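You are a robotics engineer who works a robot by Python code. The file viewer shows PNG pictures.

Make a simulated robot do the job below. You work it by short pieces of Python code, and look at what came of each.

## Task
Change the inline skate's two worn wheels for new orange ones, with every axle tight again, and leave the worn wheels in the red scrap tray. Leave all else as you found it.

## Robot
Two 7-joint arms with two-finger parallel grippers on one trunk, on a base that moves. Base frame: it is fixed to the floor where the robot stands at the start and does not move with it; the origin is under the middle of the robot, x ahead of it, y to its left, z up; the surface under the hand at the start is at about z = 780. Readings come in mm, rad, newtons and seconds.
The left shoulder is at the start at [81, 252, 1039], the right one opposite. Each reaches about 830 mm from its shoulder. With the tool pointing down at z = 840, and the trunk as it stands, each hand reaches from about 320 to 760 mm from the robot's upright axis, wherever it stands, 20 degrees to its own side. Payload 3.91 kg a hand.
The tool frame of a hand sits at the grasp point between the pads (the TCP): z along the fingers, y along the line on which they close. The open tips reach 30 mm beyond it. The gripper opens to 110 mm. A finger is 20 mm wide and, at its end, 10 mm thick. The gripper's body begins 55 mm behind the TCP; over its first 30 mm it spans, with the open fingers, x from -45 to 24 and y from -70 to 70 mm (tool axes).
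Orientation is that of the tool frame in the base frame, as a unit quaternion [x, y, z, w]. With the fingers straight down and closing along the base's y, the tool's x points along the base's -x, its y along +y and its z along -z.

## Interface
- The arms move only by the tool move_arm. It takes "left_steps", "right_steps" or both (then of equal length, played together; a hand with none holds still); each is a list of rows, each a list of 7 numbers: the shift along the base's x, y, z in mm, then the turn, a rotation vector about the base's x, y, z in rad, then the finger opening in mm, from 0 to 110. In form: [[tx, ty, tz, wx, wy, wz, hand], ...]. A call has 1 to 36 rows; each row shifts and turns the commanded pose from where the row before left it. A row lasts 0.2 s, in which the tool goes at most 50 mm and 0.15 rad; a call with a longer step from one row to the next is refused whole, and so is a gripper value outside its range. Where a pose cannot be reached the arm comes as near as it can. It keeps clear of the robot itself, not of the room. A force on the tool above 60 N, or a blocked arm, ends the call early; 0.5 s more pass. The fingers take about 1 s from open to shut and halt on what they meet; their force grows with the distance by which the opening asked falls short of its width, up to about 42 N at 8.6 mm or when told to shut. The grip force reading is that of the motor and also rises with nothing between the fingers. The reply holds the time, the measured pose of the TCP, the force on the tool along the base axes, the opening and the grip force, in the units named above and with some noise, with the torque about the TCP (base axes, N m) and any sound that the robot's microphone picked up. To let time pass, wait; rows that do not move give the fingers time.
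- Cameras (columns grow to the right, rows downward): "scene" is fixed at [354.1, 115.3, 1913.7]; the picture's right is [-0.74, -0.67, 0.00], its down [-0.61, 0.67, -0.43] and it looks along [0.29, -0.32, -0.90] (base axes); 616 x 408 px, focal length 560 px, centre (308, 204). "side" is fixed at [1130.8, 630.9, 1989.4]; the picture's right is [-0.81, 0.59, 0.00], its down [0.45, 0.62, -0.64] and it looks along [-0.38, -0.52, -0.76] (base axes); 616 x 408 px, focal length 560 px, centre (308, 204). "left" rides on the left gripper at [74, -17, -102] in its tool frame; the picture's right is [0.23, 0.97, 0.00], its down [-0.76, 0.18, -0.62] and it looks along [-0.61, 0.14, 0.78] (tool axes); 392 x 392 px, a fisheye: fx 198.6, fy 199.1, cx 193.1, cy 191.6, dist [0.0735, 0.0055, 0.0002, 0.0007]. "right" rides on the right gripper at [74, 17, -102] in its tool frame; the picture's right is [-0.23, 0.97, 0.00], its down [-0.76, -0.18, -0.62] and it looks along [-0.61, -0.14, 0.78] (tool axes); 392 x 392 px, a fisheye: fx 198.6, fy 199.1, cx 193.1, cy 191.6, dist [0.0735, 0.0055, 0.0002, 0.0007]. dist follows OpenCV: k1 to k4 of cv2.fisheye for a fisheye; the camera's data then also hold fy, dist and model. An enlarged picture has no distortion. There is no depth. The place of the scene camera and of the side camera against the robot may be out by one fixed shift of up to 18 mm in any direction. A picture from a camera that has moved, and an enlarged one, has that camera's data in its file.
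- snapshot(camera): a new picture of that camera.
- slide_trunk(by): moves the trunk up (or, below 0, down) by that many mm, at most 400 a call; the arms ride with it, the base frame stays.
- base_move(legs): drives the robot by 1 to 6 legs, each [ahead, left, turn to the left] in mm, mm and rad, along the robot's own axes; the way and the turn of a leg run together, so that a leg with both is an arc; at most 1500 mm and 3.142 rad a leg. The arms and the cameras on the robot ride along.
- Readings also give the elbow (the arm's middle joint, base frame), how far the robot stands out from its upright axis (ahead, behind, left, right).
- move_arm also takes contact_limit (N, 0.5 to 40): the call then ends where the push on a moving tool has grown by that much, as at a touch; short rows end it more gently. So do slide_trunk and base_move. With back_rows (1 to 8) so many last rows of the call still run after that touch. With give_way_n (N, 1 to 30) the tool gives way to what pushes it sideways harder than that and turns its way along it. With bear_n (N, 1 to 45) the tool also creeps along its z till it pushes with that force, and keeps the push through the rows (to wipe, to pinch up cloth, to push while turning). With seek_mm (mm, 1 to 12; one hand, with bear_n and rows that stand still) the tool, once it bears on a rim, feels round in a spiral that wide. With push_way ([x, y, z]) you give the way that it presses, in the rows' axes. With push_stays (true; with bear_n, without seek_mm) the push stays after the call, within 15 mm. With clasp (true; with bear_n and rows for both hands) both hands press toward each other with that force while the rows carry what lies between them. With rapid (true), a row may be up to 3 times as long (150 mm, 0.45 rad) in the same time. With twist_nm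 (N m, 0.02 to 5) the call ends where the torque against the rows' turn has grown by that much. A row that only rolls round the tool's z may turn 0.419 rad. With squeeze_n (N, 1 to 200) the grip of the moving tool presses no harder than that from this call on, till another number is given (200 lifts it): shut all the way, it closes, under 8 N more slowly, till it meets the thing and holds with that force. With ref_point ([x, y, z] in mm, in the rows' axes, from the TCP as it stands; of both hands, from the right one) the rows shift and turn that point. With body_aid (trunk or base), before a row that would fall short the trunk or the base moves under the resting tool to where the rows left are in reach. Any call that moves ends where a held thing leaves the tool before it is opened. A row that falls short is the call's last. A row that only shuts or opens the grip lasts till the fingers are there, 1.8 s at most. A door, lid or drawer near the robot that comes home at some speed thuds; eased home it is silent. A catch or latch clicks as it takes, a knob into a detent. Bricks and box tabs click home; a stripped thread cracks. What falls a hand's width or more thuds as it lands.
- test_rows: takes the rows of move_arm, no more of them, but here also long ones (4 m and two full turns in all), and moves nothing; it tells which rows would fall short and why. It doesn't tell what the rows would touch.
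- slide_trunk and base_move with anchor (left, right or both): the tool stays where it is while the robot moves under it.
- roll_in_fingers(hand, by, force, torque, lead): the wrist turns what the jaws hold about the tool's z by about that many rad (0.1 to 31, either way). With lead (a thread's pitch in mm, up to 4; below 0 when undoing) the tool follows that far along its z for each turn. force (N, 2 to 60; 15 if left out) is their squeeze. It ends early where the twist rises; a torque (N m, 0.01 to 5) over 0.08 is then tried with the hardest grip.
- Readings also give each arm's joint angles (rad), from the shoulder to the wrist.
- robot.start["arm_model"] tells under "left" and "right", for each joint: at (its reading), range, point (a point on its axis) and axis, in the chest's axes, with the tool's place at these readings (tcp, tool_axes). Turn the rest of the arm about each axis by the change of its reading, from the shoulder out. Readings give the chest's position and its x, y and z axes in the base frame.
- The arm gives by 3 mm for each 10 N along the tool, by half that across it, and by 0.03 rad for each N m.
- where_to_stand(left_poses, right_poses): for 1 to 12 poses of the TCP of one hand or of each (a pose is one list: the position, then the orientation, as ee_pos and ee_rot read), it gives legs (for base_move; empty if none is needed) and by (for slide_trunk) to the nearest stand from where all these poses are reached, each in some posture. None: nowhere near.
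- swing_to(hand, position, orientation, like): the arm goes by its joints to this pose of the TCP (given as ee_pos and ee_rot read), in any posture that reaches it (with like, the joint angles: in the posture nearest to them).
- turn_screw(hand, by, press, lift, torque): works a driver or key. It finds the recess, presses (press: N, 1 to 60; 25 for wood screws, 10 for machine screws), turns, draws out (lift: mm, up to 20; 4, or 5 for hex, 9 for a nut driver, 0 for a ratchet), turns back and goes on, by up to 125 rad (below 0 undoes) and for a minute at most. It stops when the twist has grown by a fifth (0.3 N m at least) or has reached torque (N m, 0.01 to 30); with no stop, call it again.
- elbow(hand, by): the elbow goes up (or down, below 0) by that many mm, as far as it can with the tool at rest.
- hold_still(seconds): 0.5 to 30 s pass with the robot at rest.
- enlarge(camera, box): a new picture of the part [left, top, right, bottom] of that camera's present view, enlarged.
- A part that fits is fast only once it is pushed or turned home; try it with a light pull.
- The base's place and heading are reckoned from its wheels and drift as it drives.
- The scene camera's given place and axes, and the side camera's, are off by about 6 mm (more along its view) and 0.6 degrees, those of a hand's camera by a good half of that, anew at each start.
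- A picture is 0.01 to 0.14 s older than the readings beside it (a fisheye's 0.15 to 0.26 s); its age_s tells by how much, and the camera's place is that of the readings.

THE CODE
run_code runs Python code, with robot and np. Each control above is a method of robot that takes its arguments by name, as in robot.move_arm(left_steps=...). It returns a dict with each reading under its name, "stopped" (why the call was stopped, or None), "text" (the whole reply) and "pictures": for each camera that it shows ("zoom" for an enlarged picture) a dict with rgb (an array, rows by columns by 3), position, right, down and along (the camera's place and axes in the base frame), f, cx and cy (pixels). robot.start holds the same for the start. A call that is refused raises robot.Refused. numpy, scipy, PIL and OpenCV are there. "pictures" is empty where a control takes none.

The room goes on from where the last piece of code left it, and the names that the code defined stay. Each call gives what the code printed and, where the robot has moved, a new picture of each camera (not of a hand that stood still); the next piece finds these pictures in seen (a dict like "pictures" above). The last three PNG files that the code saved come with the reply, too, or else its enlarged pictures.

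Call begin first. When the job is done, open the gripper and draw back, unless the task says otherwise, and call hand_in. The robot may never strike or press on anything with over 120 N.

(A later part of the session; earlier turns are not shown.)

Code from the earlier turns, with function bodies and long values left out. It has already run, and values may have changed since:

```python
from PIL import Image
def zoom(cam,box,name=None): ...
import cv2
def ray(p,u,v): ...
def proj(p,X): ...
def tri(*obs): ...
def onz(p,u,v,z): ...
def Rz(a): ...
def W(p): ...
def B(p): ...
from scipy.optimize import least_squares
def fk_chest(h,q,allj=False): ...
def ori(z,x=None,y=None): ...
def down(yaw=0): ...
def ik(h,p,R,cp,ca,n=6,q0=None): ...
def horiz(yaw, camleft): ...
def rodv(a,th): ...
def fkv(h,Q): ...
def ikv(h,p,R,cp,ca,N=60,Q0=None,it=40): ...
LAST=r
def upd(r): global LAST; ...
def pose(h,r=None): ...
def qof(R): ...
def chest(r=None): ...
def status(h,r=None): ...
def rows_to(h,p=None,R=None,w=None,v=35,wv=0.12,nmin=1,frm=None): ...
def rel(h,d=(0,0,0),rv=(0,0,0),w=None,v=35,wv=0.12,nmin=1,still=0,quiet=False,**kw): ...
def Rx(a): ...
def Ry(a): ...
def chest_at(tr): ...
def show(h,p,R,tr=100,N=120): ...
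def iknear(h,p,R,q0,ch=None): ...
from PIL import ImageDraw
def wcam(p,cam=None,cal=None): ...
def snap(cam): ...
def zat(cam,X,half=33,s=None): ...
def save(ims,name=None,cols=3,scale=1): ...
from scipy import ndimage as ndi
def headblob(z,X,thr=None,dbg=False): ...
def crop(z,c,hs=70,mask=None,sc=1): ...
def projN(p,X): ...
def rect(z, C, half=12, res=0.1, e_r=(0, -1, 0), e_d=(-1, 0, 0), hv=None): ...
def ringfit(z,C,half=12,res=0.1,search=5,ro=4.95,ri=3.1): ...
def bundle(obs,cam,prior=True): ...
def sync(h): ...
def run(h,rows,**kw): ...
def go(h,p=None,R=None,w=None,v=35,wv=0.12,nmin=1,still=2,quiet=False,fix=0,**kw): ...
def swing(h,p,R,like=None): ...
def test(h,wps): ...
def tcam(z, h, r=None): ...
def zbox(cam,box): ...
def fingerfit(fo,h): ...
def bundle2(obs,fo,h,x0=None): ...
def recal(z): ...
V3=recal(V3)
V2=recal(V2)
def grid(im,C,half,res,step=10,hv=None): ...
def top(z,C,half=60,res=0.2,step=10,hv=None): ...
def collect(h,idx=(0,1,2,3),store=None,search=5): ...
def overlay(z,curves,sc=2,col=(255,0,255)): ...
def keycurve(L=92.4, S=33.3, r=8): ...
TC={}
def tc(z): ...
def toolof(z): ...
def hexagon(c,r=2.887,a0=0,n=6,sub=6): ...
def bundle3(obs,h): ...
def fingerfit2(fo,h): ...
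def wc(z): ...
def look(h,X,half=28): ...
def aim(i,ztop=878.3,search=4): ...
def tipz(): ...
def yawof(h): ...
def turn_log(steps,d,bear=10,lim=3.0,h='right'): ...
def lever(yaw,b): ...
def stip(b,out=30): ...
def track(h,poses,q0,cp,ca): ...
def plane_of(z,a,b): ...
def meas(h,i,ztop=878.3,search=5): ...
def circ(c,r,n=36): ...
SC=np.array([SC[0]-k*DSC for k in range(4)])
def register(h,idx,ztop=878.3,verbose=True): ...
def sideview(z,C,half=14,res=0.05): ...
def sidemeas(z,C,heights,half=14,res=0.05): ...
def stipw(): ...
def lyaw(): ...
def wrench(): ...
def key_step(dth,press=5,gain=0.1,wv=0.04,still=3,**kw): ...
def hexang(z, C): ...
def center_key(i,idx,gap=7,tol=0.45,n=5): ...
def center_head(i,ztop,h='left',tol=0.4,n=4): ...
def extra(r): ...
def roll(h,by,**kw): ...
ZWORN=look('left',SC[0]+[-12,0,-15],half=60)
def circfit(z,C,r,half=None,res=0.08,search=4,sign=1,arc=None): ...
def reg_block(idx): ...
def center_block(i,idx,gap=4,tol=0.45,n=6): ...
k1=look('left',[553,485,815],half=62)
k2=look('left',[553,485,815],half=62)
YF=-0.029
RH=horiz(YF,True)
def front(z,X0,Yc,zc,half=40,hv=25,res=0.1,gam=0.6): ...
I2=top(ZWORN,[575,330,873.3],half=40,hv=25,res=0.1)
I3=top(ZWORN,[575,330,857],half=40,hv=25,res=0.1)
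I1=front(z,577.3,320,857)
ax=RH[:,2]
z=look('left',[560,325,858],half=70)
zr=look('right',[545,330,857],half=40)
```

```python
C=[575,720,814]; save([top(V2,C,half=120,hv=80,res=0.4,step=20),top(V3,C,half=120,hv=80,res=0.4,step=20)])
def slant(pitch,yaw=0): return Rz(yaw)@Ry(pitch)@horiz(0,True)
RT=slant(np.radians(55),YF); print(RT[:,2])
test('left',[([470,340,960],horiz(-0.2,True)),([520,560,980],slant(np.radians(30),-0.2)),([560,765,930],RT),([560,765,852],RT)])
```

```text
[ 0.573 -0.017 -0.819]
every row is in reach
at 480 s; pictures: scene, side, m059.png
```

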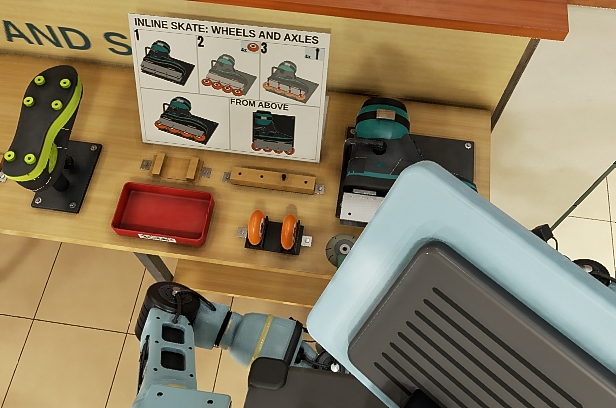

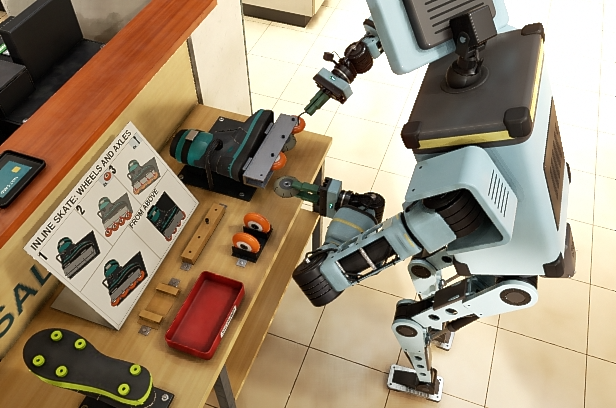

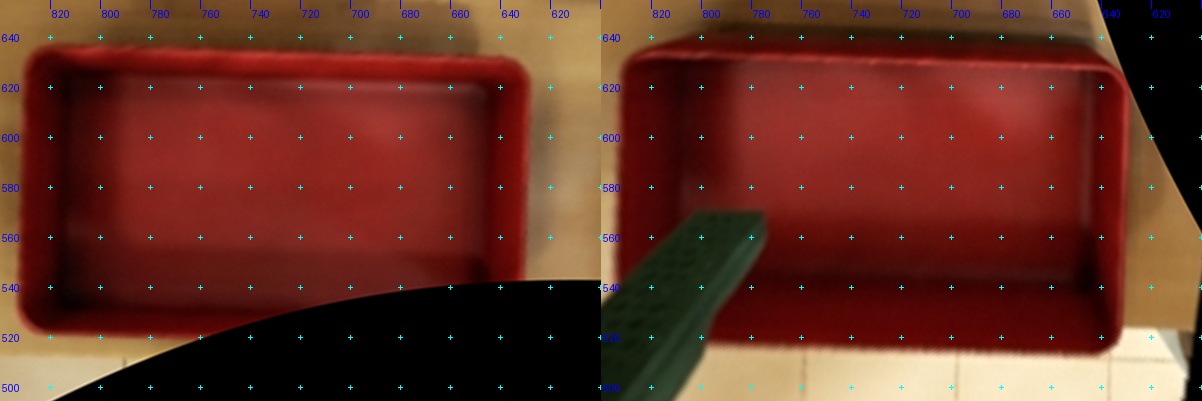

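```python
go('left',[470,340,960],horiz(-0.2,True),v=25,still=0,quiet=True)
go('left',[520,560,980],slant(np.radians(30),-0.2),v=30,still=0,quiet=True)
go('left',[560,772,930],RT,v=30); print(W(LAST['left_elbow']))
go('left',[560,772,868],RT,v=12,still=2,contact_limit=5)
z=look('left',[585,770,800],half=90); zs=zoom('scene',[90,140,250,260]); save([z,zs])
```

```text
left p [563.6 775.3 928.8] z [ 0.573 -0.017 -0.819] x [ 0.024  1.    -0.004] F [ 0.2 -0.2 -0.5] M [-0.    0.05 -0.03] w 23.7 gf 33.1 q [ 1.84  1.48 -1.56  1.79  1.28 -0.83 -1.15] stop: None
[ 159.584  849.204 1134.7  ]
left p [560.9 772.9 868.3] z [ 0.575 -0.018 -0.818] x [ 0.022  1.    -0.007] F [ 0.2  0.1 -0.5] M [ 0.01  0.04 -0.01] w 23.7 gf 33.7 q [ 1.72  1.44 -1.61  1.74  1.18 -0.68 -1.08] stop: None
at 489 s; pictures: scene, left, side, m060.png
```

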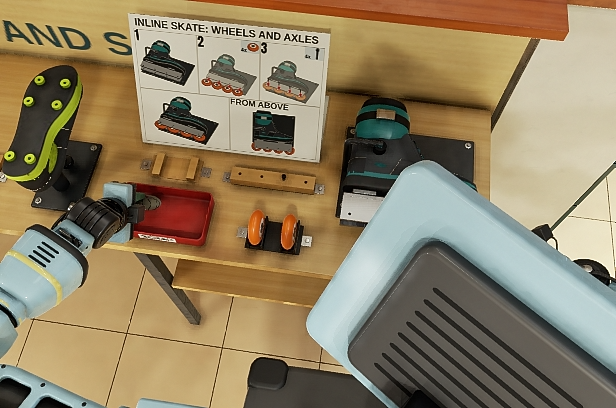

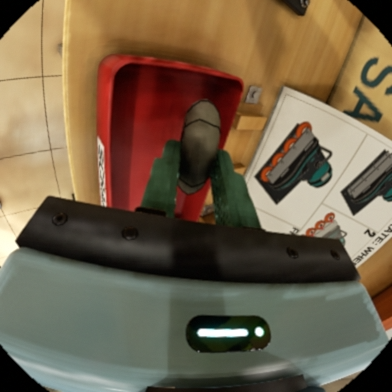

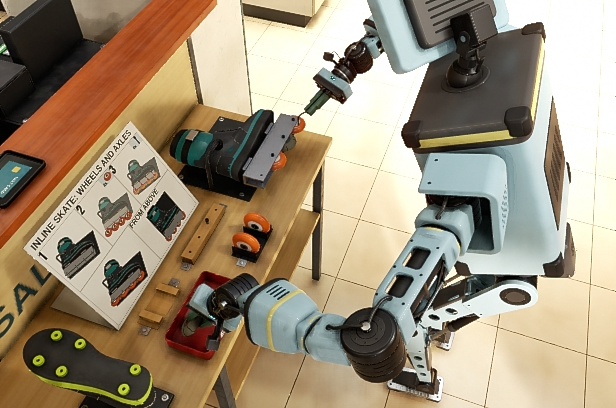

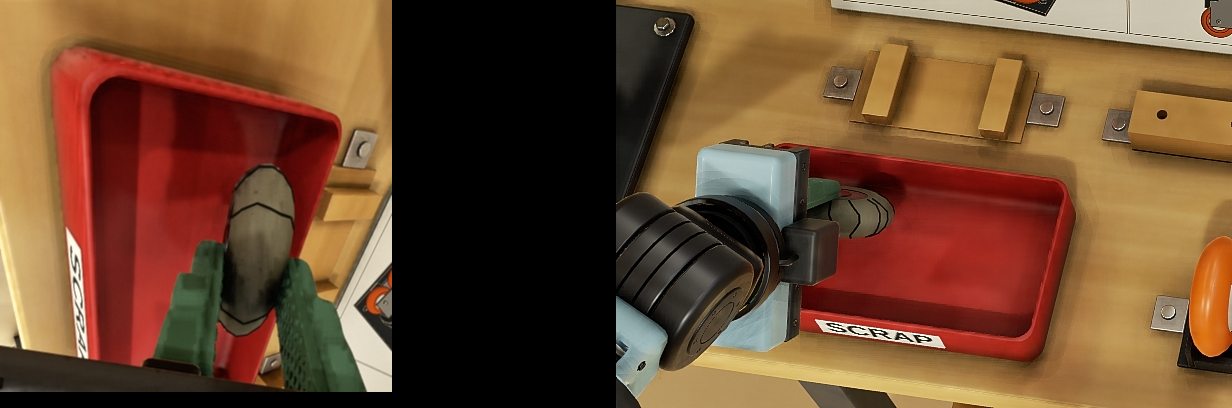

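```python
rel('left',[0,0,-24],v=1.5,still=0,contact_limit=2.5)
TRAYZ=pose('left')[0][2]
go('left',w=38,still=3); sync('left')
rel('left',[-14,0,2],v=3,still=0,contact_limit=5)
rel('left',-RT[:,2]*35,v=4,still=2)
rel('left',[0,0,50],still=2)
zs=zoom('scene',[90,140,250,260]); z=look('left',[585,770,800],half=70); save([z,zs])
```

```text
STOPPED stopped in row 11 (left hand): the force on the tool changed by as much as was asked; the commanded pose now lies on the row's line, as far along as the tool got
left p [561.7 774.  854.7] z [ 0.576 -0.021 -0.817] x [ 0.025  1.    -0.008] F [-0.8 -0.6 -0.1] M [-0.   -0.04 -0.01] w 23.7 gf 33.0 q [ 1.7   1.43 -1.62  1.73  1.16 -0.64 -1.06] stop: stopped in row 11 (left hand): the force on the tool changed by as much as was asked; the commanded pose now lies on the row's line, as far along as the tool got
left p [561.7 774.  854.6] z [ 0.576 -0.021 -0.817] x [ 0.025  1.    -0.008] F [0.  0.4 0.3] M [0.01 0.01 0.03] w 38.7 gf 0.0 q [ 1.7   1.43 -1.62  1.73  1.16 -0.64 -1.06] stop: None
left p [547.1 772.4 856.1] z [ 0.576 -0.019 -0.817] x [ 0.024  1.    -0.007] F [-1.4 -0.8  0.2] M [-0.01  0.06  0.  ] w 38.7 gf 0.1 q [ 1.69  1.47 -1.62  1.78  1.14 -0.64 -1.03] stop: None
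left p [528.2 773.1 886.2] z [ 0.576 -0.021 -0.817] x [ 0.025  1.    -0.008] F [-1.8  0.   0.3] M [-0.03  0.02 -0.03] w 38.7 gf 0.0 q [ 1.71  1.55 -1.57  1.88  1.17 -0.7  -1.06] stop: None
left p [527.2 771.5 934.6] z [ 0.576 -0.019 -0.817] x [ 0.024  1.    -0.007] F [-0.1 -0.4  0.1] M [ 0.   -0.01  0.03] w 38.7 gf 0.0 q [ 1.76  1.59 -1.48  1.92  1.26 -0.83 -1.11] stop: None
at 498 s; pictures: scene, left, side, m061.png
```

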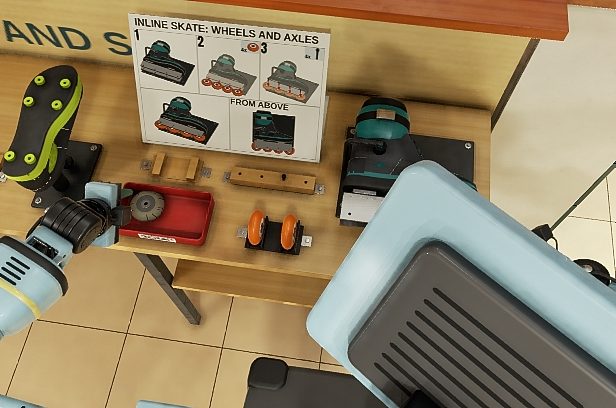

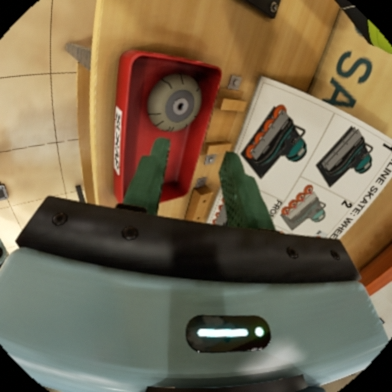

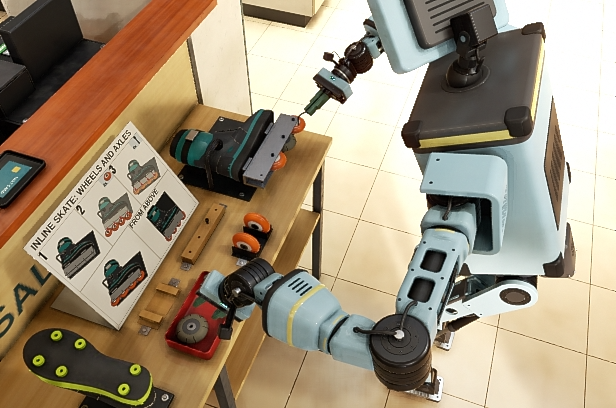

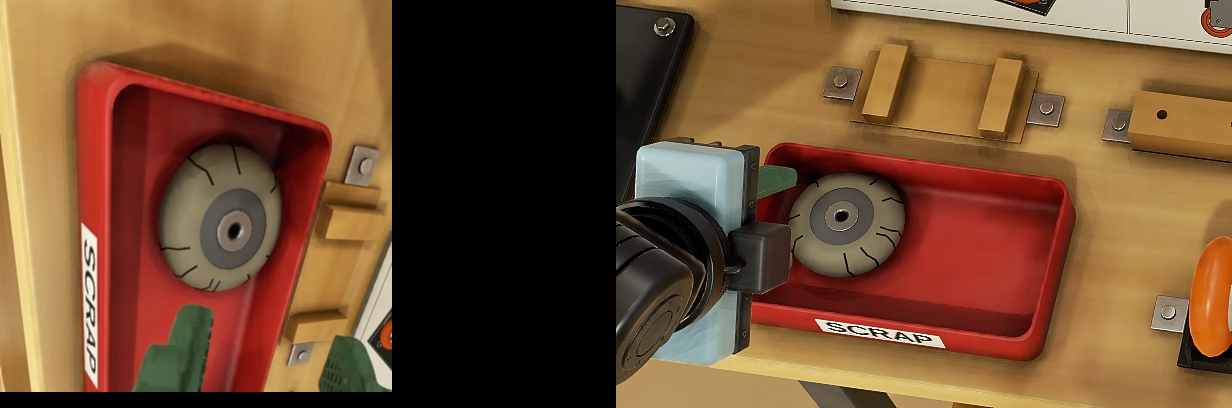

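```python
from scipy.spatial import ConvexHull
def orange(z):
    hsv=cv2.cvtColor(z['rgb'],cv2.COLOR_RGB2HSV).astype(float); rgb=z['rgb'].astype(float)
    return (rgb[...,1]/(rgb[...,0]+1)<0.62)&(rgb[...,1]/(rgb[...,0]+1)>0.2)&(hsv[...,1]>150)&(hsv[...,2]>70)
def wheelpts(c,axis,R=38,r0=21,hw=12):
    axis=np.array(axis,float); a=np.cross(axis,[0.3,0.5,0.8]); a/=np.linalg.norm(a); b=np.cross(axis,a)
    t=np.linspace(0,2*np.pi,90,endpoint=False); ph=np.linspace(-np.pi/2,np.pi/2,17)
    r=r0+(R-r0)*np.cos(ph); hh=hw*np.sin(ph)
    return (np.array(c,float)+r[:,None,None]*(np.cos(t)[None,:,None]*a+np.sin(t)[None,:,None]*b)+hh[:,None,None]*axis).reshape(-1,3)
def outline(z,c,axis,**kw):
    m=orange(z); m=ndi.binary_opening(m,iterations=2); L,n=ndi.label(ndi.binary_fill_holes(m)); uv=projN(z,wheelpts(c,axis,**kw))
    hull=cv2.convexHull(uv.astype(np.float32)); mm=np.zeros(m.shape,np.uint8); cv2.fillConvexPoly(mm,hull.astype(np.int32),1)
    k=np.argmax([((L==i)&(mm>0)).sum() for i in range(1,n+1)])+1
    cs,_=cv2.findContours((L==k).astype(np.uint8),cv2.RETR_EXTERNAL,cv2.CHAIN_APPROX_NONE); P=max(cs,key=len)[:,0].astype(float)+0.5
    return P[(P>2).all(1)&(P<m.shape[0]-2).all(1)][::3]
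def sil_res(z,P,c,axis,**kw):
    uv=projN(z,wheelpts(c,axis,**kw)); eq=ConvexHull(uv).equations
    return (P@eq[:,:2].T+eq[:,2]).max(1)*np.linalg.norm(np.array(c)-z['position'])/z['f']
def drawsil(z,c,axis,P=None,sc=2,**kw):
    uv=projN(z,wheelpts(c,axis,**kw)); hv=uv[ConvexHull(uv).vertices]*sc
    I=Image.fromarray(z['rgb']).resize((392*sc,392*sc),Image.BICUBIC); d=ImageDraw.Draw(I); d.line([tuple(p) for p in hv]+[tuple(hv[0])],fill=(0,255,255))
    if P is not None:
        for p in P*sc: d.point(tuple(p),fill=(0,0,255))
    return I
AY=np.array([-np.sin(YF),np.cos(YF),0])
go('left',[540,600,980],down(-0.8),w=44,still=0,quiet=True)
go('left',[556,448,930],down(YF),still=3)
k3=look('left',[555,448,820],half=55); k4=look('right',[555,448,820],half=25)
views=[k1,k2,k3]; c0=np.array([555,447,820.]); Ps=[outline(z,c0,AY) for z in views]
def f(x): return np.concatenate([sil_res(z,P,x[:3],AY,R=x[3],r0=x[4]) for z,P in zip(views,Ps)])
s=least_squares(f,np.r_[c0,38,21],loss='soft_l1',f_scale=0.4,diff_step=1e-4); print(s.x,np.median(np.abs(s.fun)))
WA=s.x[:3]; WR,Wr0=s.x[3:]
save([drawsil(z,WA,AY,P,R=WR,r0=Wr0) for z,P in ((k3,Ps[2]),(k4,None))])
```

```text
left p [558.6 447.3 931.5] z [-0.005 -0.003 -1.   ] x [-1.     0.03   0.005] F [ 0.2 -0.  -0.2] M [-0.02  0.    0.  ] w 43.6 gf 0.0 q [ 1.89  0.66 -1.46  1.67  1.48 -1.61  1.  ] stop: None
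[560.962 452.067 816.083  37.573  26.579] 0.6731107951556379
at 502 s; pictures: scene, left, side, m062.png
```

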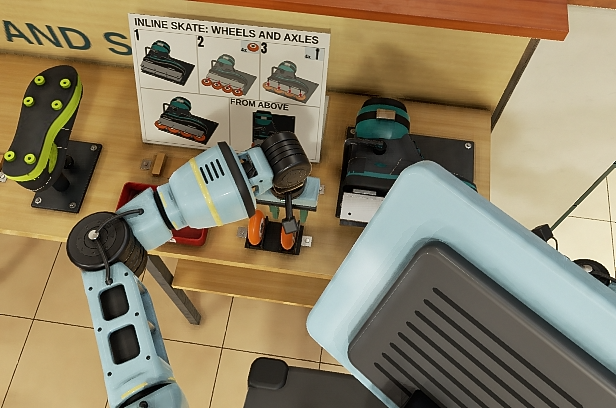

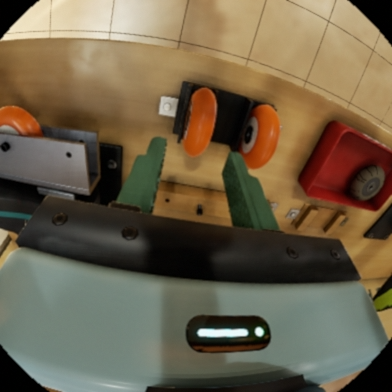

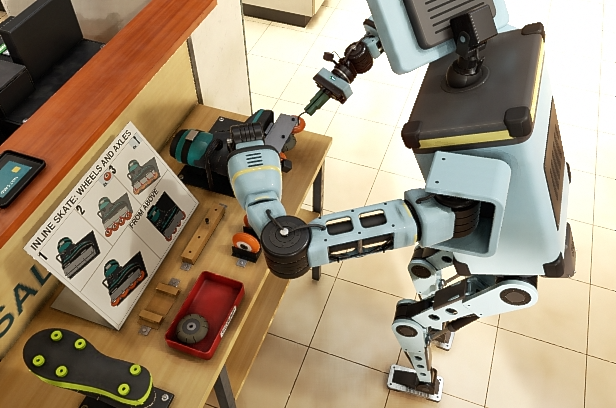

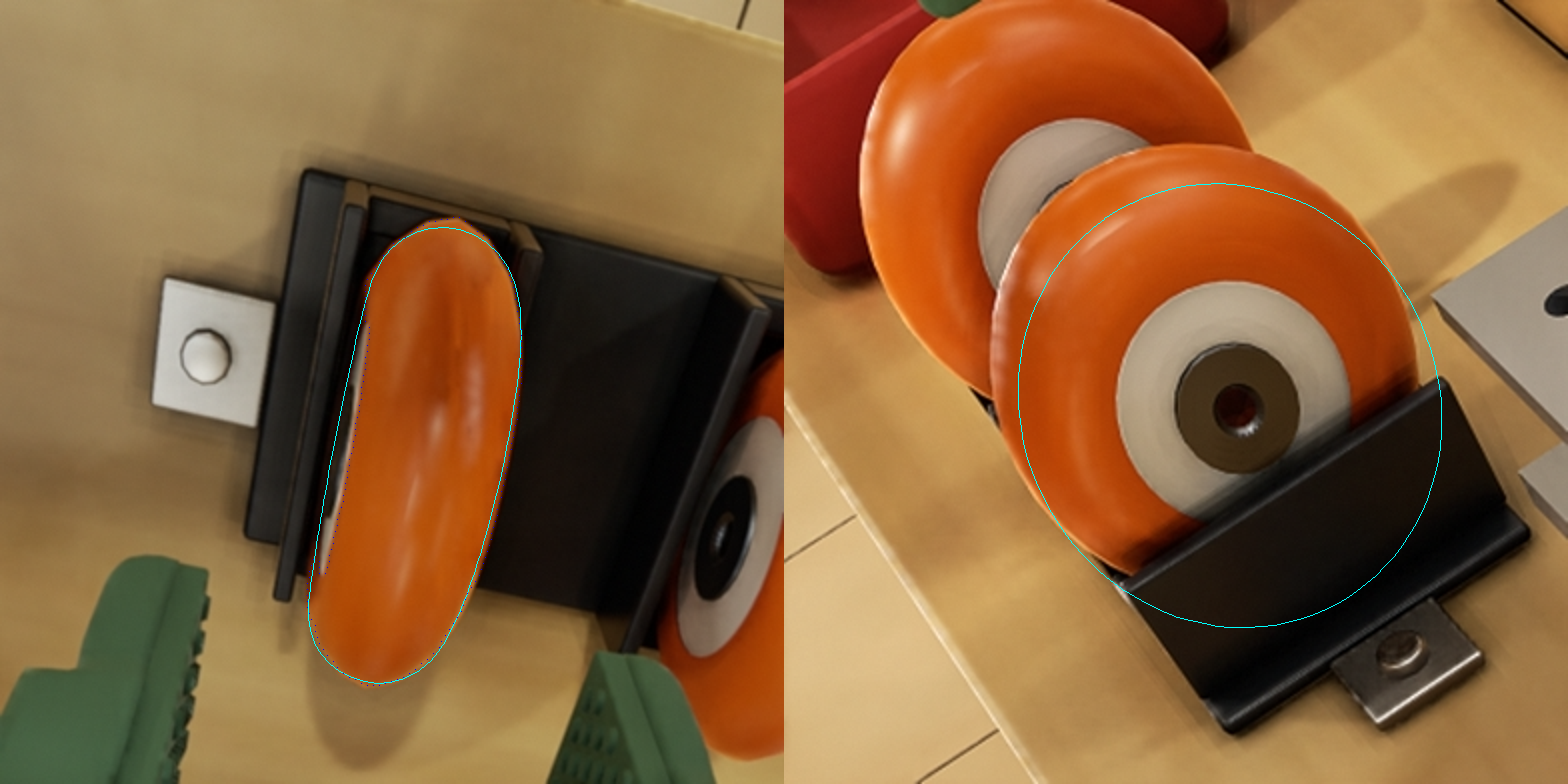

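```python
def onplane(z,u,v,P0,n):
    o,d=ray(z,u,v); return o+d*((np.array(P0)-o)@n)/(d@n)
cA=onplane(k4,(1238-784)/2,408/2,WA-12*AY,AY)+12*AY; print(cA)
for z,pts in ((k3,[(455,217),(372,686)]),(k1,[(249,85),(186,541)]),(k2,[(1043-784,265),(981-784,628)])):
    for u,v in pts:
        o,d=ray(z,u/2,v/2); w=cA-o; w=w-AY*(w@AY); dd=d-AY*(d@AY); sN=(w@dd)/(dd@dd); P=o+sN*d; print((P-cA).round(1),np.linalg.norm((P-cA)-AY*((P-cA)@AY)).round(2))
def wheelpts(c,axis,R=38,r0=19,hw=12,pw=1.0):
    axis=np.array(axis,float); a=np.cross(axis,[0.3,0.5,0.8]); a/=np.linalg.norm(a); b=np.cross(axis,a)
    t=np.linspace(0,2*np.pi,90,endpoint=False); ph=np.linspace(-np.pi/2,np.pi/2,7)
    r=r0+(R-r0)*np.cos(ph); hh=hw*np.sin(ph)
    return (np.array(c,float)+r[:,None,None]*(np.cos(t)[None,:,None]*a+np.sin(t)[None,:,None]*b)+hh[:,None,None]*axis).reshape(-1,3)
def f(x):
    o,d=ray(k4,(1238-784)/2,408/2); w=x[:3]-12*AY-o
    return np.concatenate([sil_res(z,P,x[:3],AY,R=x[3],r0=x[4]) for z,P in zip(views,Ps)]+[8*(w-d*(w@d))])
s=least_squares(f,np.r_[cA,38,21],loss='soft_l1',f_scale=2,diff_step=1e-4); print(s.x,np.median(np.abs(s.fun)))
WA=s.x[:3]; WR,Wr0=s.x[3:]
save([drawsil(z,WA,AY,P,R=WR,r0=Wr0) for z,P in ((k3,Ps[2]),(k4,None))])
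```

```text
[560.518 452.08  824.559]
[-39.5  -0.9  -5.4] 39.85
[30.6 -0.2 16. ] 34.52
[-35.5  -0.5   7.8] 36.27
[37.6  0.6  3.8] 37.77
[-38.8  -1.4  -2.9] 38.88
[33.2 -0.8 13.4] 35.84
[560.7   452.107 819.571  37.208  25.498] 0.6391526870045144
at 502 s; pictures: m063.png
```

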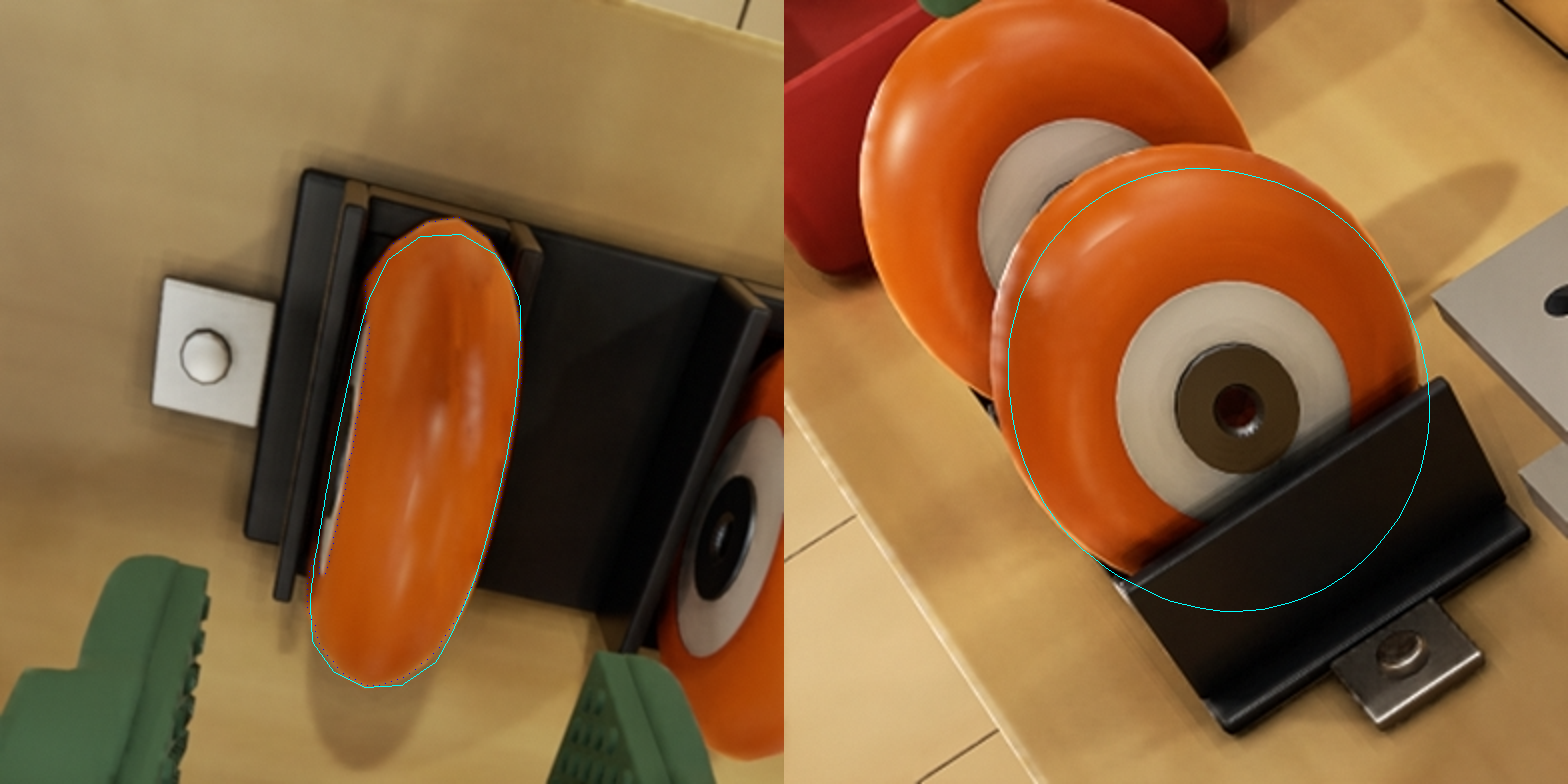

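```python
WA=np.array([559,452,820.])
go('left',[559,452,895],down(YF),w=40,v=15,still=3)
k5=look('left',WA,half=65)
P=outline(k5,WA,AY)
def f(x): return sil_res(k5,P,[x[0],x[1],820],AY,R=38,r0=21)
s=least_squares(f,WA[:2],loss='soft_l1',f_scale=2,diff_step=1e-4); print(s.x,k5['tp'])
save([drawsil(k5,np.r_[s.x,820],AY,P,R=38,r0=21)])
```

```text
left p [559.9 451.3 896.2] z [-0.005 -0.003 -1.   ] x [-1.     0.03   0.005] F [-0.1 -0.4 -1.1] M [ 0.01  0.01 -0.02] w 39.5 gf 0.1 q [ 1.83  0.66 -1.48  1.66  1.42 -1.56  0.98] stop: None
[559.701 453.314] [559.929 451.33  896.2  ]
at 504 s; pictures: scene, left, side, m064.png
```

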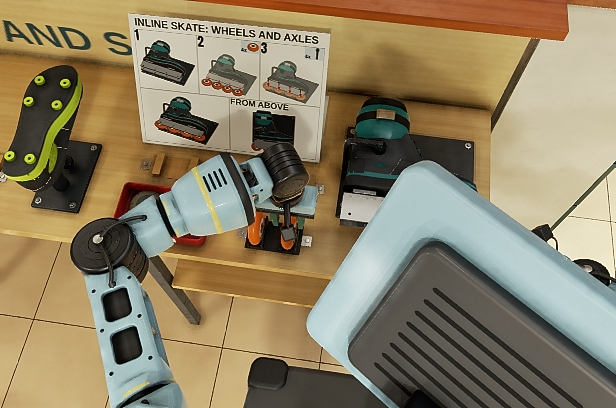

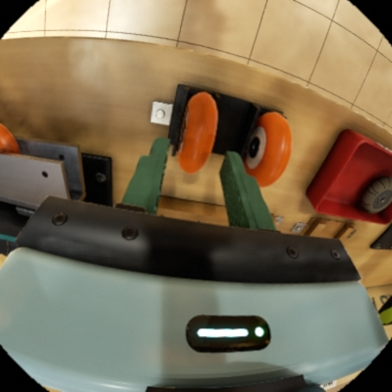

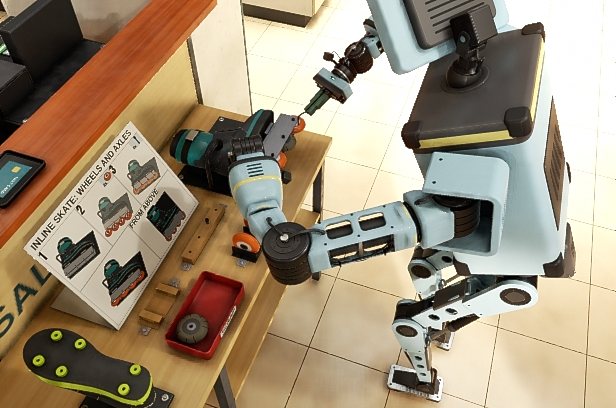

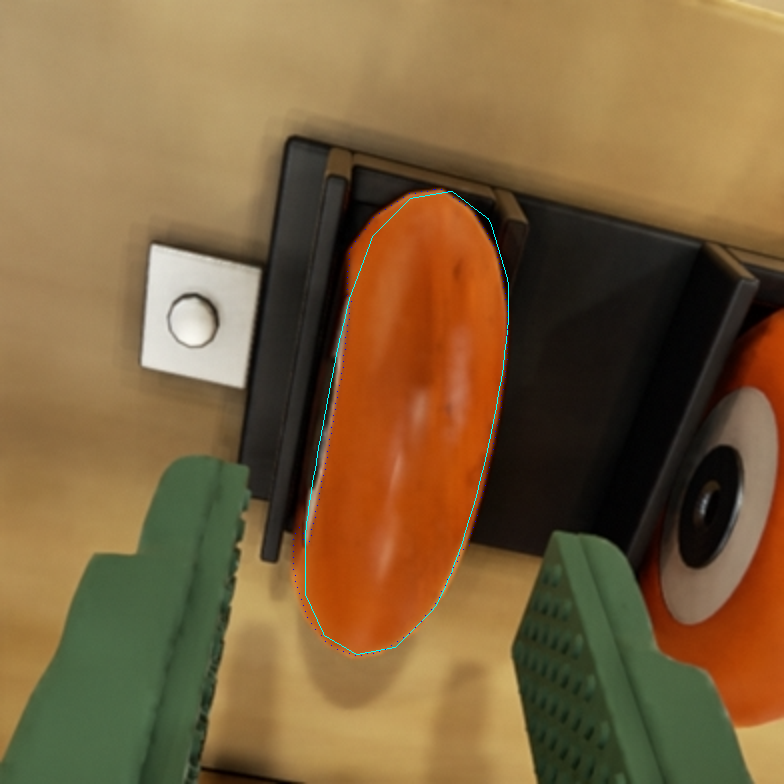

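```python
go('left',[559.3,452.6,866],down(YF),v=5,still=2,contact_limit=4)
go('left',w=0,still=3,squeeze_n=35)
rel('left',[0,0,15],v=3,still=0,contact_limit=8)
if not LAST['stopped']: rel('left',[0,0,60],v=10,still=2)
k6=look('left',pose('left')[0]+[0,0,-46],half=65); save([k6],scale=1.5)
test('left',[([540,420,1010],down(0)),([510,380,970],horiz(-0.6,True)),([465,345,880],horiz(-0.3,True)),([470,334,858],RH)])
```

```text
left p [559.3 451.  866. ] z [-0.005 -0.003 -1.   ] x [-0.999  0.031  0.005] F [-0.5  1.1 -0.2] M [ 0.03  0.03 -0.01] w 39.5 gf 0.0 q [ 1.78  0.66 -1.51  1.63  1.39 -1.5   0.97] stop: None
left p [559.3 451.  866. ] z [-0.005 -0.003 -1.   ] x [-0.999  0.031  0.005] F [-0.1 -0.7  0.7] M [ 0.    0.   -0.02] w 23.6 gf 33.0 q [ 1.78  0.66 -1.51  1.63  1.39 -1.5   0.97] stop: None
left p [559.5 451.9 881.8] z [-0.005 -0.003 -1.   ] x [-0.999  0.031  0.005] F [-1.2  0.1 -1.6] M [-0.02 -0.01  0.  ] w 23.6 gf 32.5 q [ 1.81  0.66 -1.49  1.65  1.4  -1.53  0.97] stop: None
left p [560.5 450.9 943.3] z [-0.005 -0.003 -1.   ] x [-1.     0.03   0.005] F [-0.7  0.2 -0.1] M [0.03 0.03 0.03] w 23.6 gf 33.2 q [ 1.91  0.67 -1.46  1.67  1.5  -1.62  0.99] stop: None
every row is in reach
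at 510 s; pictures: scene, left, side, m065.png
```

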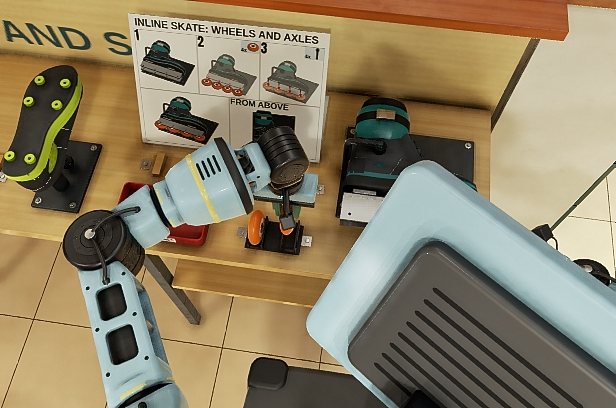

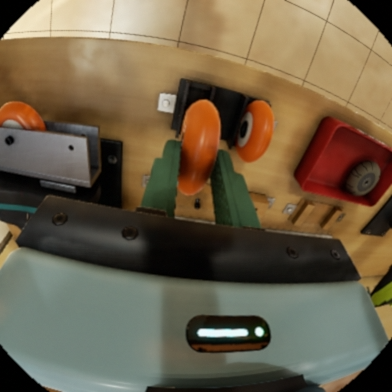

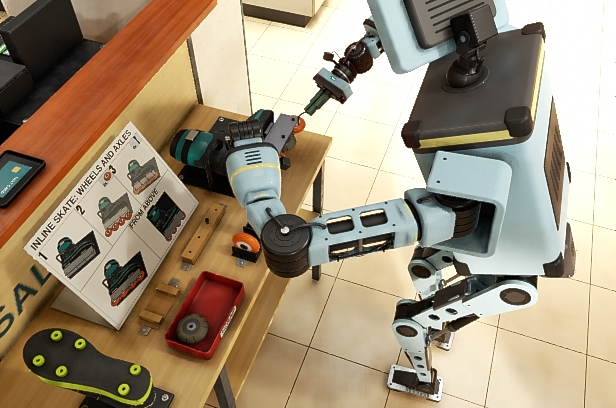

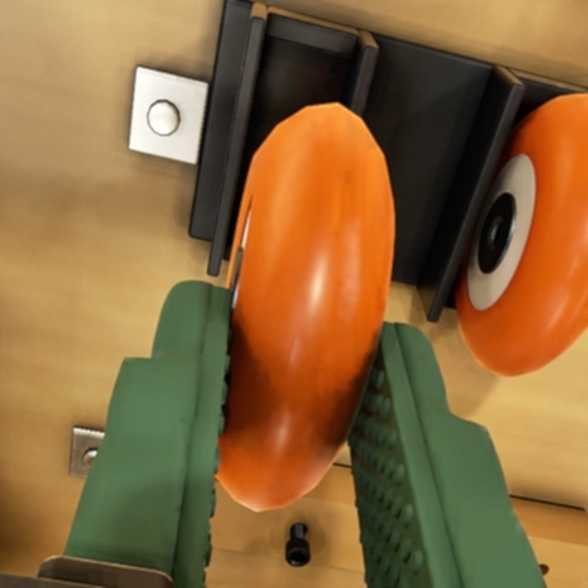

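```python
go('left',[540,420,1010],down(0),still=0,quiet=True)
go('left',[510,380,970],horiz(-0.6,True),still=0,quiet=True)
go('left',[465,345,880],horiz(-0.3,True),still=0,quiet=True)
go('left',[475,333.5,858],RH,still=3,fix=1)
def cam_over(h,XY,zc,R): return np.r_[XY,zc]-R@TC[h][0]
for yw in (np.pi+0.9,np.pi+1.57):
    R=down(yw); p=cam_over('right',SC[0][:2],1085,R); print(p)
    test('right',[([520,130,1000],lever(np.radians(60),np.radians(55))),(p+[0,-40,30],R),(p,R)])
```

```text
left p [474.4 334.1 857. ] z [ 0.999 -0.033 -0.002] x [ 0.033  0.999 -0.002] F [ 0.2 -0.2 -1.3] M [-0.03  0.06 -0.01] w 23.6 gf 32.7 q [ 1.35  0.44 -1.9   2.02 -0.79 -1.77  0.22] stop: None
[528.155 282.467 981.659]
every row is in reach
[571.091 253.612 981.659]
every row is in reach
at 519 s; pictures: scene, left, side
```

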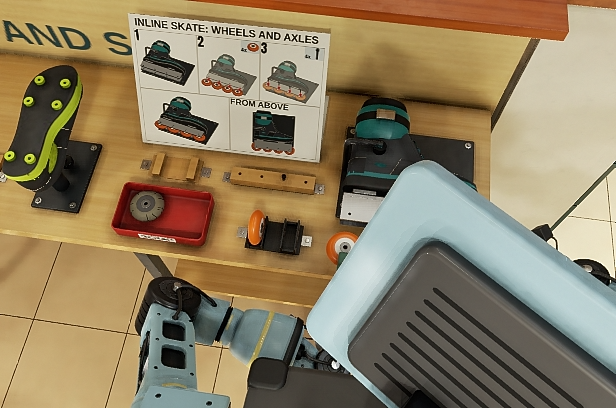

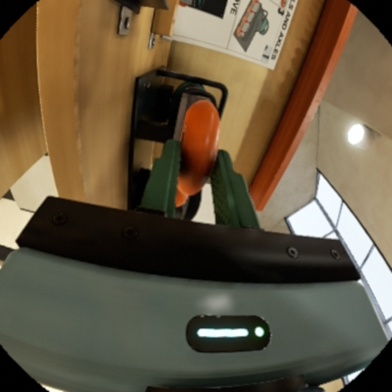

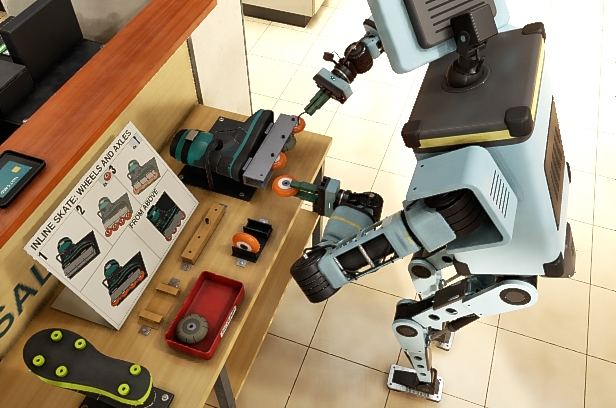

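```python
RDN=down(np.pi+1.57); p=cam_over('right',SC[0][:2],1085,RDN)
go('right',[520,130,1000],lever(np.radians(60),np.radians(55)),still=0,quiet=True)
go('right',p+[0,-40,30],RDN,still=0,quiet=True); go('right',p,RDN,v=20,still=3,fix=1)
def topview(i,half=70):
    z=look('right',[555,SC[i][1],870],half=half); return z
z=topview(0); print(z['position'])
zl=look('left',[570,325,858],half=60)
save([top(z,[550,330,873.5],half=45,hv=60,res=0.15),front(zl,577.3,320,857,res=0.12)])
```

```text
right p [570.7 251.9 982.5] z [ 0.  0. -1.] x [-0.002  1.     0.   ] F [-0.7  0.4  0.6] M [0.03 0.03 0.  ] w 4.0 gf 42.6 q [ 2.13  0.15 -1.66  1.31 -1.45  1.53 -0.45] stop: None
[ 590.371  327.975 1085.908]
at 527 s; pictures: scene, right, side, m066.png
```

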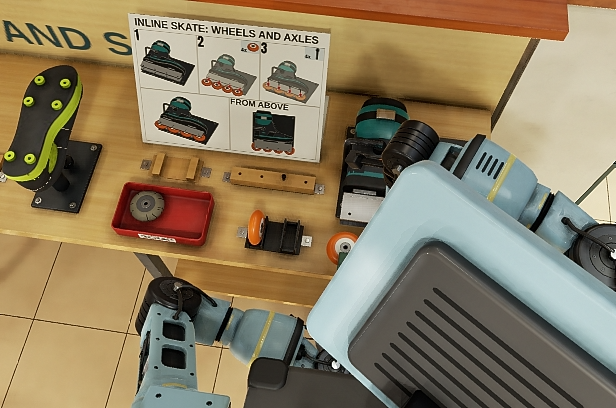

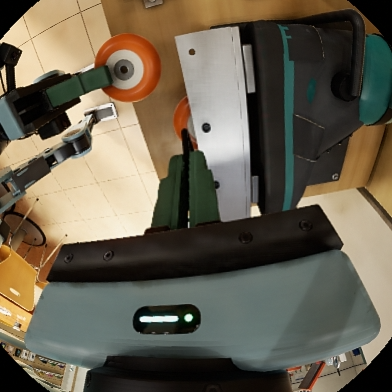

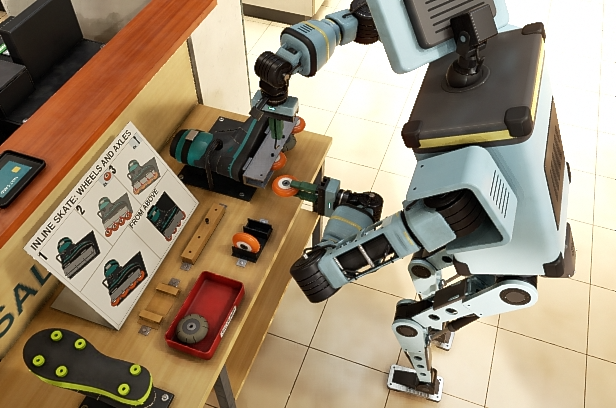

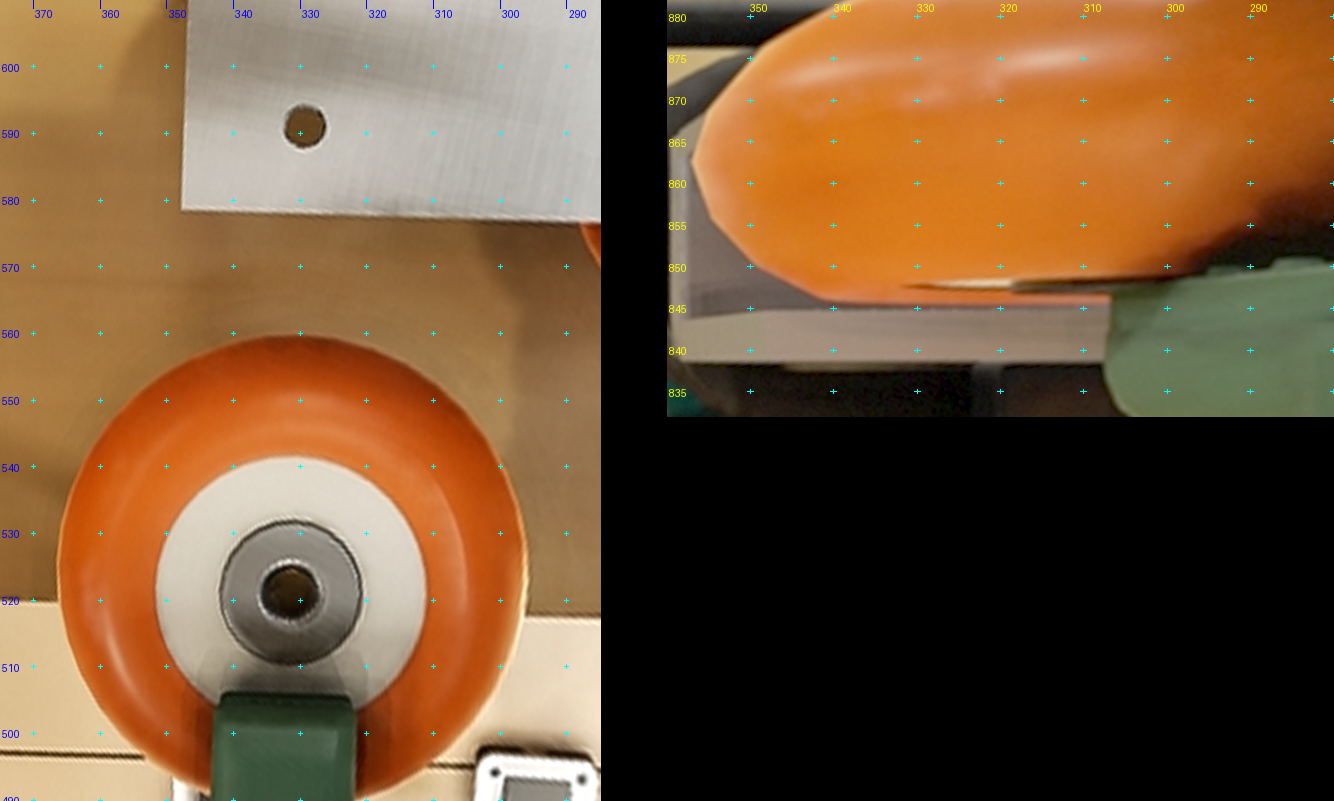

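```python
rel('left',[22,-2.0,0.6],v=4,still=2,contact_limit=5)
rel('left',[22,-0.1,0],v=2,still=2,contact_limit=6)
if not LAST['stopped']: rel('left',[22,-0.1,0],v=2,still=3,contact_limit=6)
z=look('right',[580,330,870],half=45); zl=look('left',[570,325,858],half=60)
save([top(z,[575,330,873.5],half=40,hv=30,res=0.1),front(zl,577.3,325,857,res=0.12)])
```

```text
left p [497.4 332.1 859.6] z [ 0.999 -0.033 -0.   ] x [ 0.033  0.999 -0.006] F [ 0.3  0.6 -0.3] M [ 0.    0.07 -0.01] w 23.6 gf 33.2 q [ 1.37  0.44 -1.87  1.97 -0.76 -1.71  0.23] stop: None
left p [517.5 333.  858.3] z [ 1.    -0.031 -0.   ] x [ 0.031  1.    -0.001] F [-0.4 -0.4  0.9] M [ 0.05 -0.02  0.  ] w 23.6 gf 32.8 q [ 1.38  0.44 -1.84  1.92 -0.74 -1.66  0.25] stop: None
left p [539.1 332.1 858.5] z [ 0.999 -0.033 -0.   ] x [ 0.033  0.999 -0.006] F [-0.7  0.2 -1.2] M [ 0.    0.07 -0.03] w 23.6 gf 33.4 q [ 1.41  0.43 -1.83  1.87 -0.7  -1.61  0.28] stop: None
at 535 s; pictures: scene, left, side, m067.png
```

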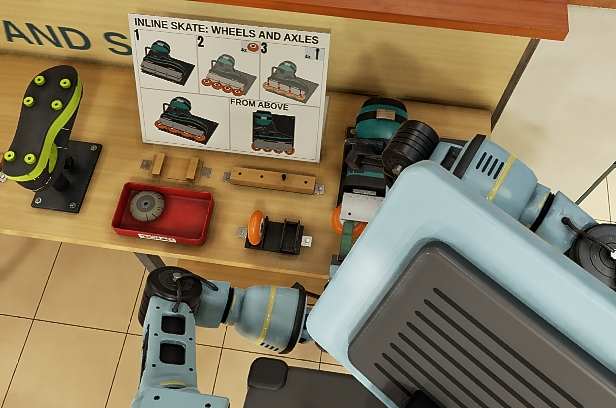

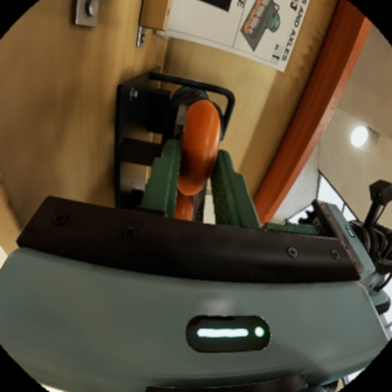

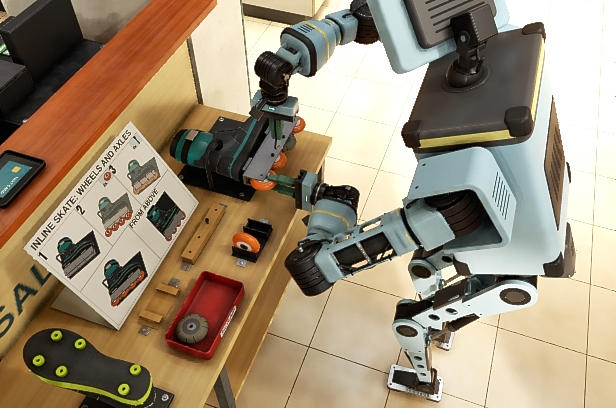

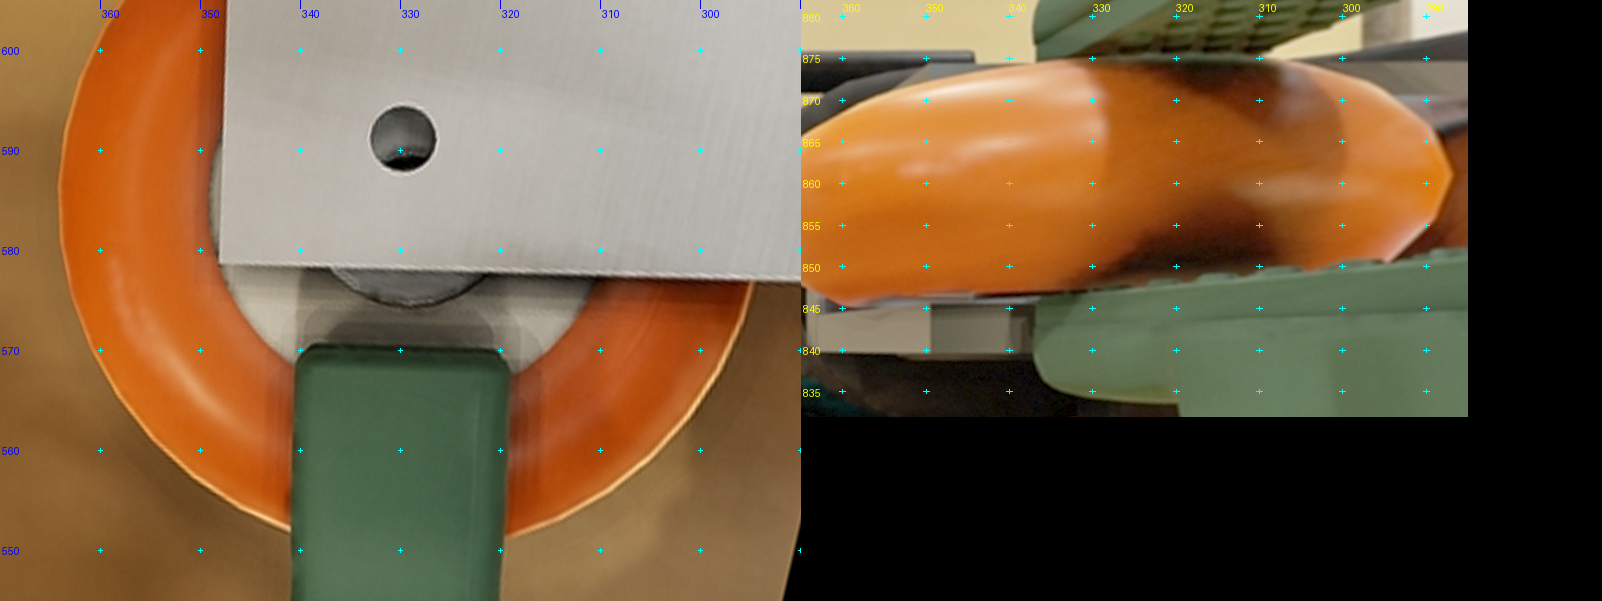

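```python
def fit_outer(z,C,R=38,span=9,res=0.1,zmid=857.6):
    C=np.r_[C[:2],zmid]; im=rect(z,C,half=50,res=res).astype(float); c0=(im.shape[0]-1)/2
    q=ndi.gaussian_filter((im[...,0]-im[...,1])/(im[...,0]+10),1.5); pts=[]
    for a in np.radians(np.arange(70,291,2)):   # a from +X (depth) towards +Y
        rr=np.arange(R-span,R+span,0.1); dx,dy=np.cos(a)*rr,np.sin(a)*rr
        v=ndi.map_coordinates(q,[c0-dx/res,c0-dy/res],order=1); g=ndi.map_coordinates(im[...,0]-im[...,1],[c0-dx/res,c0-dy/res],order=1); b=ndi.map_coordinates(im[...,0]-im[...,2],[c0-dx/res,c0-dy/res],order=1)
        k=np.where(v>0.37)[0]
        if len(k)<15 or k[0]>5: continue
        j=k[np.r_[np.where(np.diff(k)>4)[0],len(k)-1][0]]
        if j>len(rr)-12: continue
        if b[j+8]<12 and g[j+8]<8: continue
        pts.append([dx[j],dy[j]])
    P=np.array(pts)
    s=least_squares(lambda x:np.hypot(*(P-x[:2]).T)-x[2],[0,0,R],loss='cauchy',f_scale=0.2)
    return C[:2]+s.x[:2],s.x[2],(np.abs(s.fun)<0.4).sum()
def wheel_err(i,show=False):
    z=look('right',[580,SC[i][1],870],half=45)
    H,uv,im,sc=circfit(z,np.r_[SC[i][:2],873.5],3.2); c,R,n=fit_outer(z,H)
    print('  hole',H[:2].round(2),'%.2f'%sc,'wheel',c.round(2),'R %.2f n %d'%(R,n),'err',(H[:2]-c).round(2),'cam',(z['position']-H)[:2].round(1))
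    return H[:2]-c,z,H
e,z,H=wheel_err(0)
rel('left',np.r_[e-[1.0,0],0],v=1.5,still=3,contact_limit=6)
e,z,H=wheel_err(0)
zz=look('right',H,half=12)
save([top(z,[575,330,873.5],half=40,hv=30,res=0.1),Image.fromarray(np.clip(rect(zz,H,half=6,res=0.02).astype(float)**0.55*255**0.45,0,255).astype(np.uint8))])
```

```text
hole [591.2  329.78] 1.00 wheel [584.73 329.3 ] R 37.41 n 51 err [6.48 0.48] cam [-0.7 -2. ]
left p [545.5 332.  858.7] z [ 1.    -0.031 -0.003] x [ 0.031  1.    -0.001] F [-0.3  0.4 -3.3] M [ 0.08  0.1  -0.03] w 23.6 gf 32.2 q [ 1.42  0.43 -1.83  1.86 -0.69 -1.59  0.28] stop: None
  hole [591.16 329.68] 1.00 wheel [590.82 329.83] R 37.48 n 52 err [ 0.35 -0.15] cam [-0.6 -1.9]
at 536 s; pictures: scene, left, side, m068.png
```

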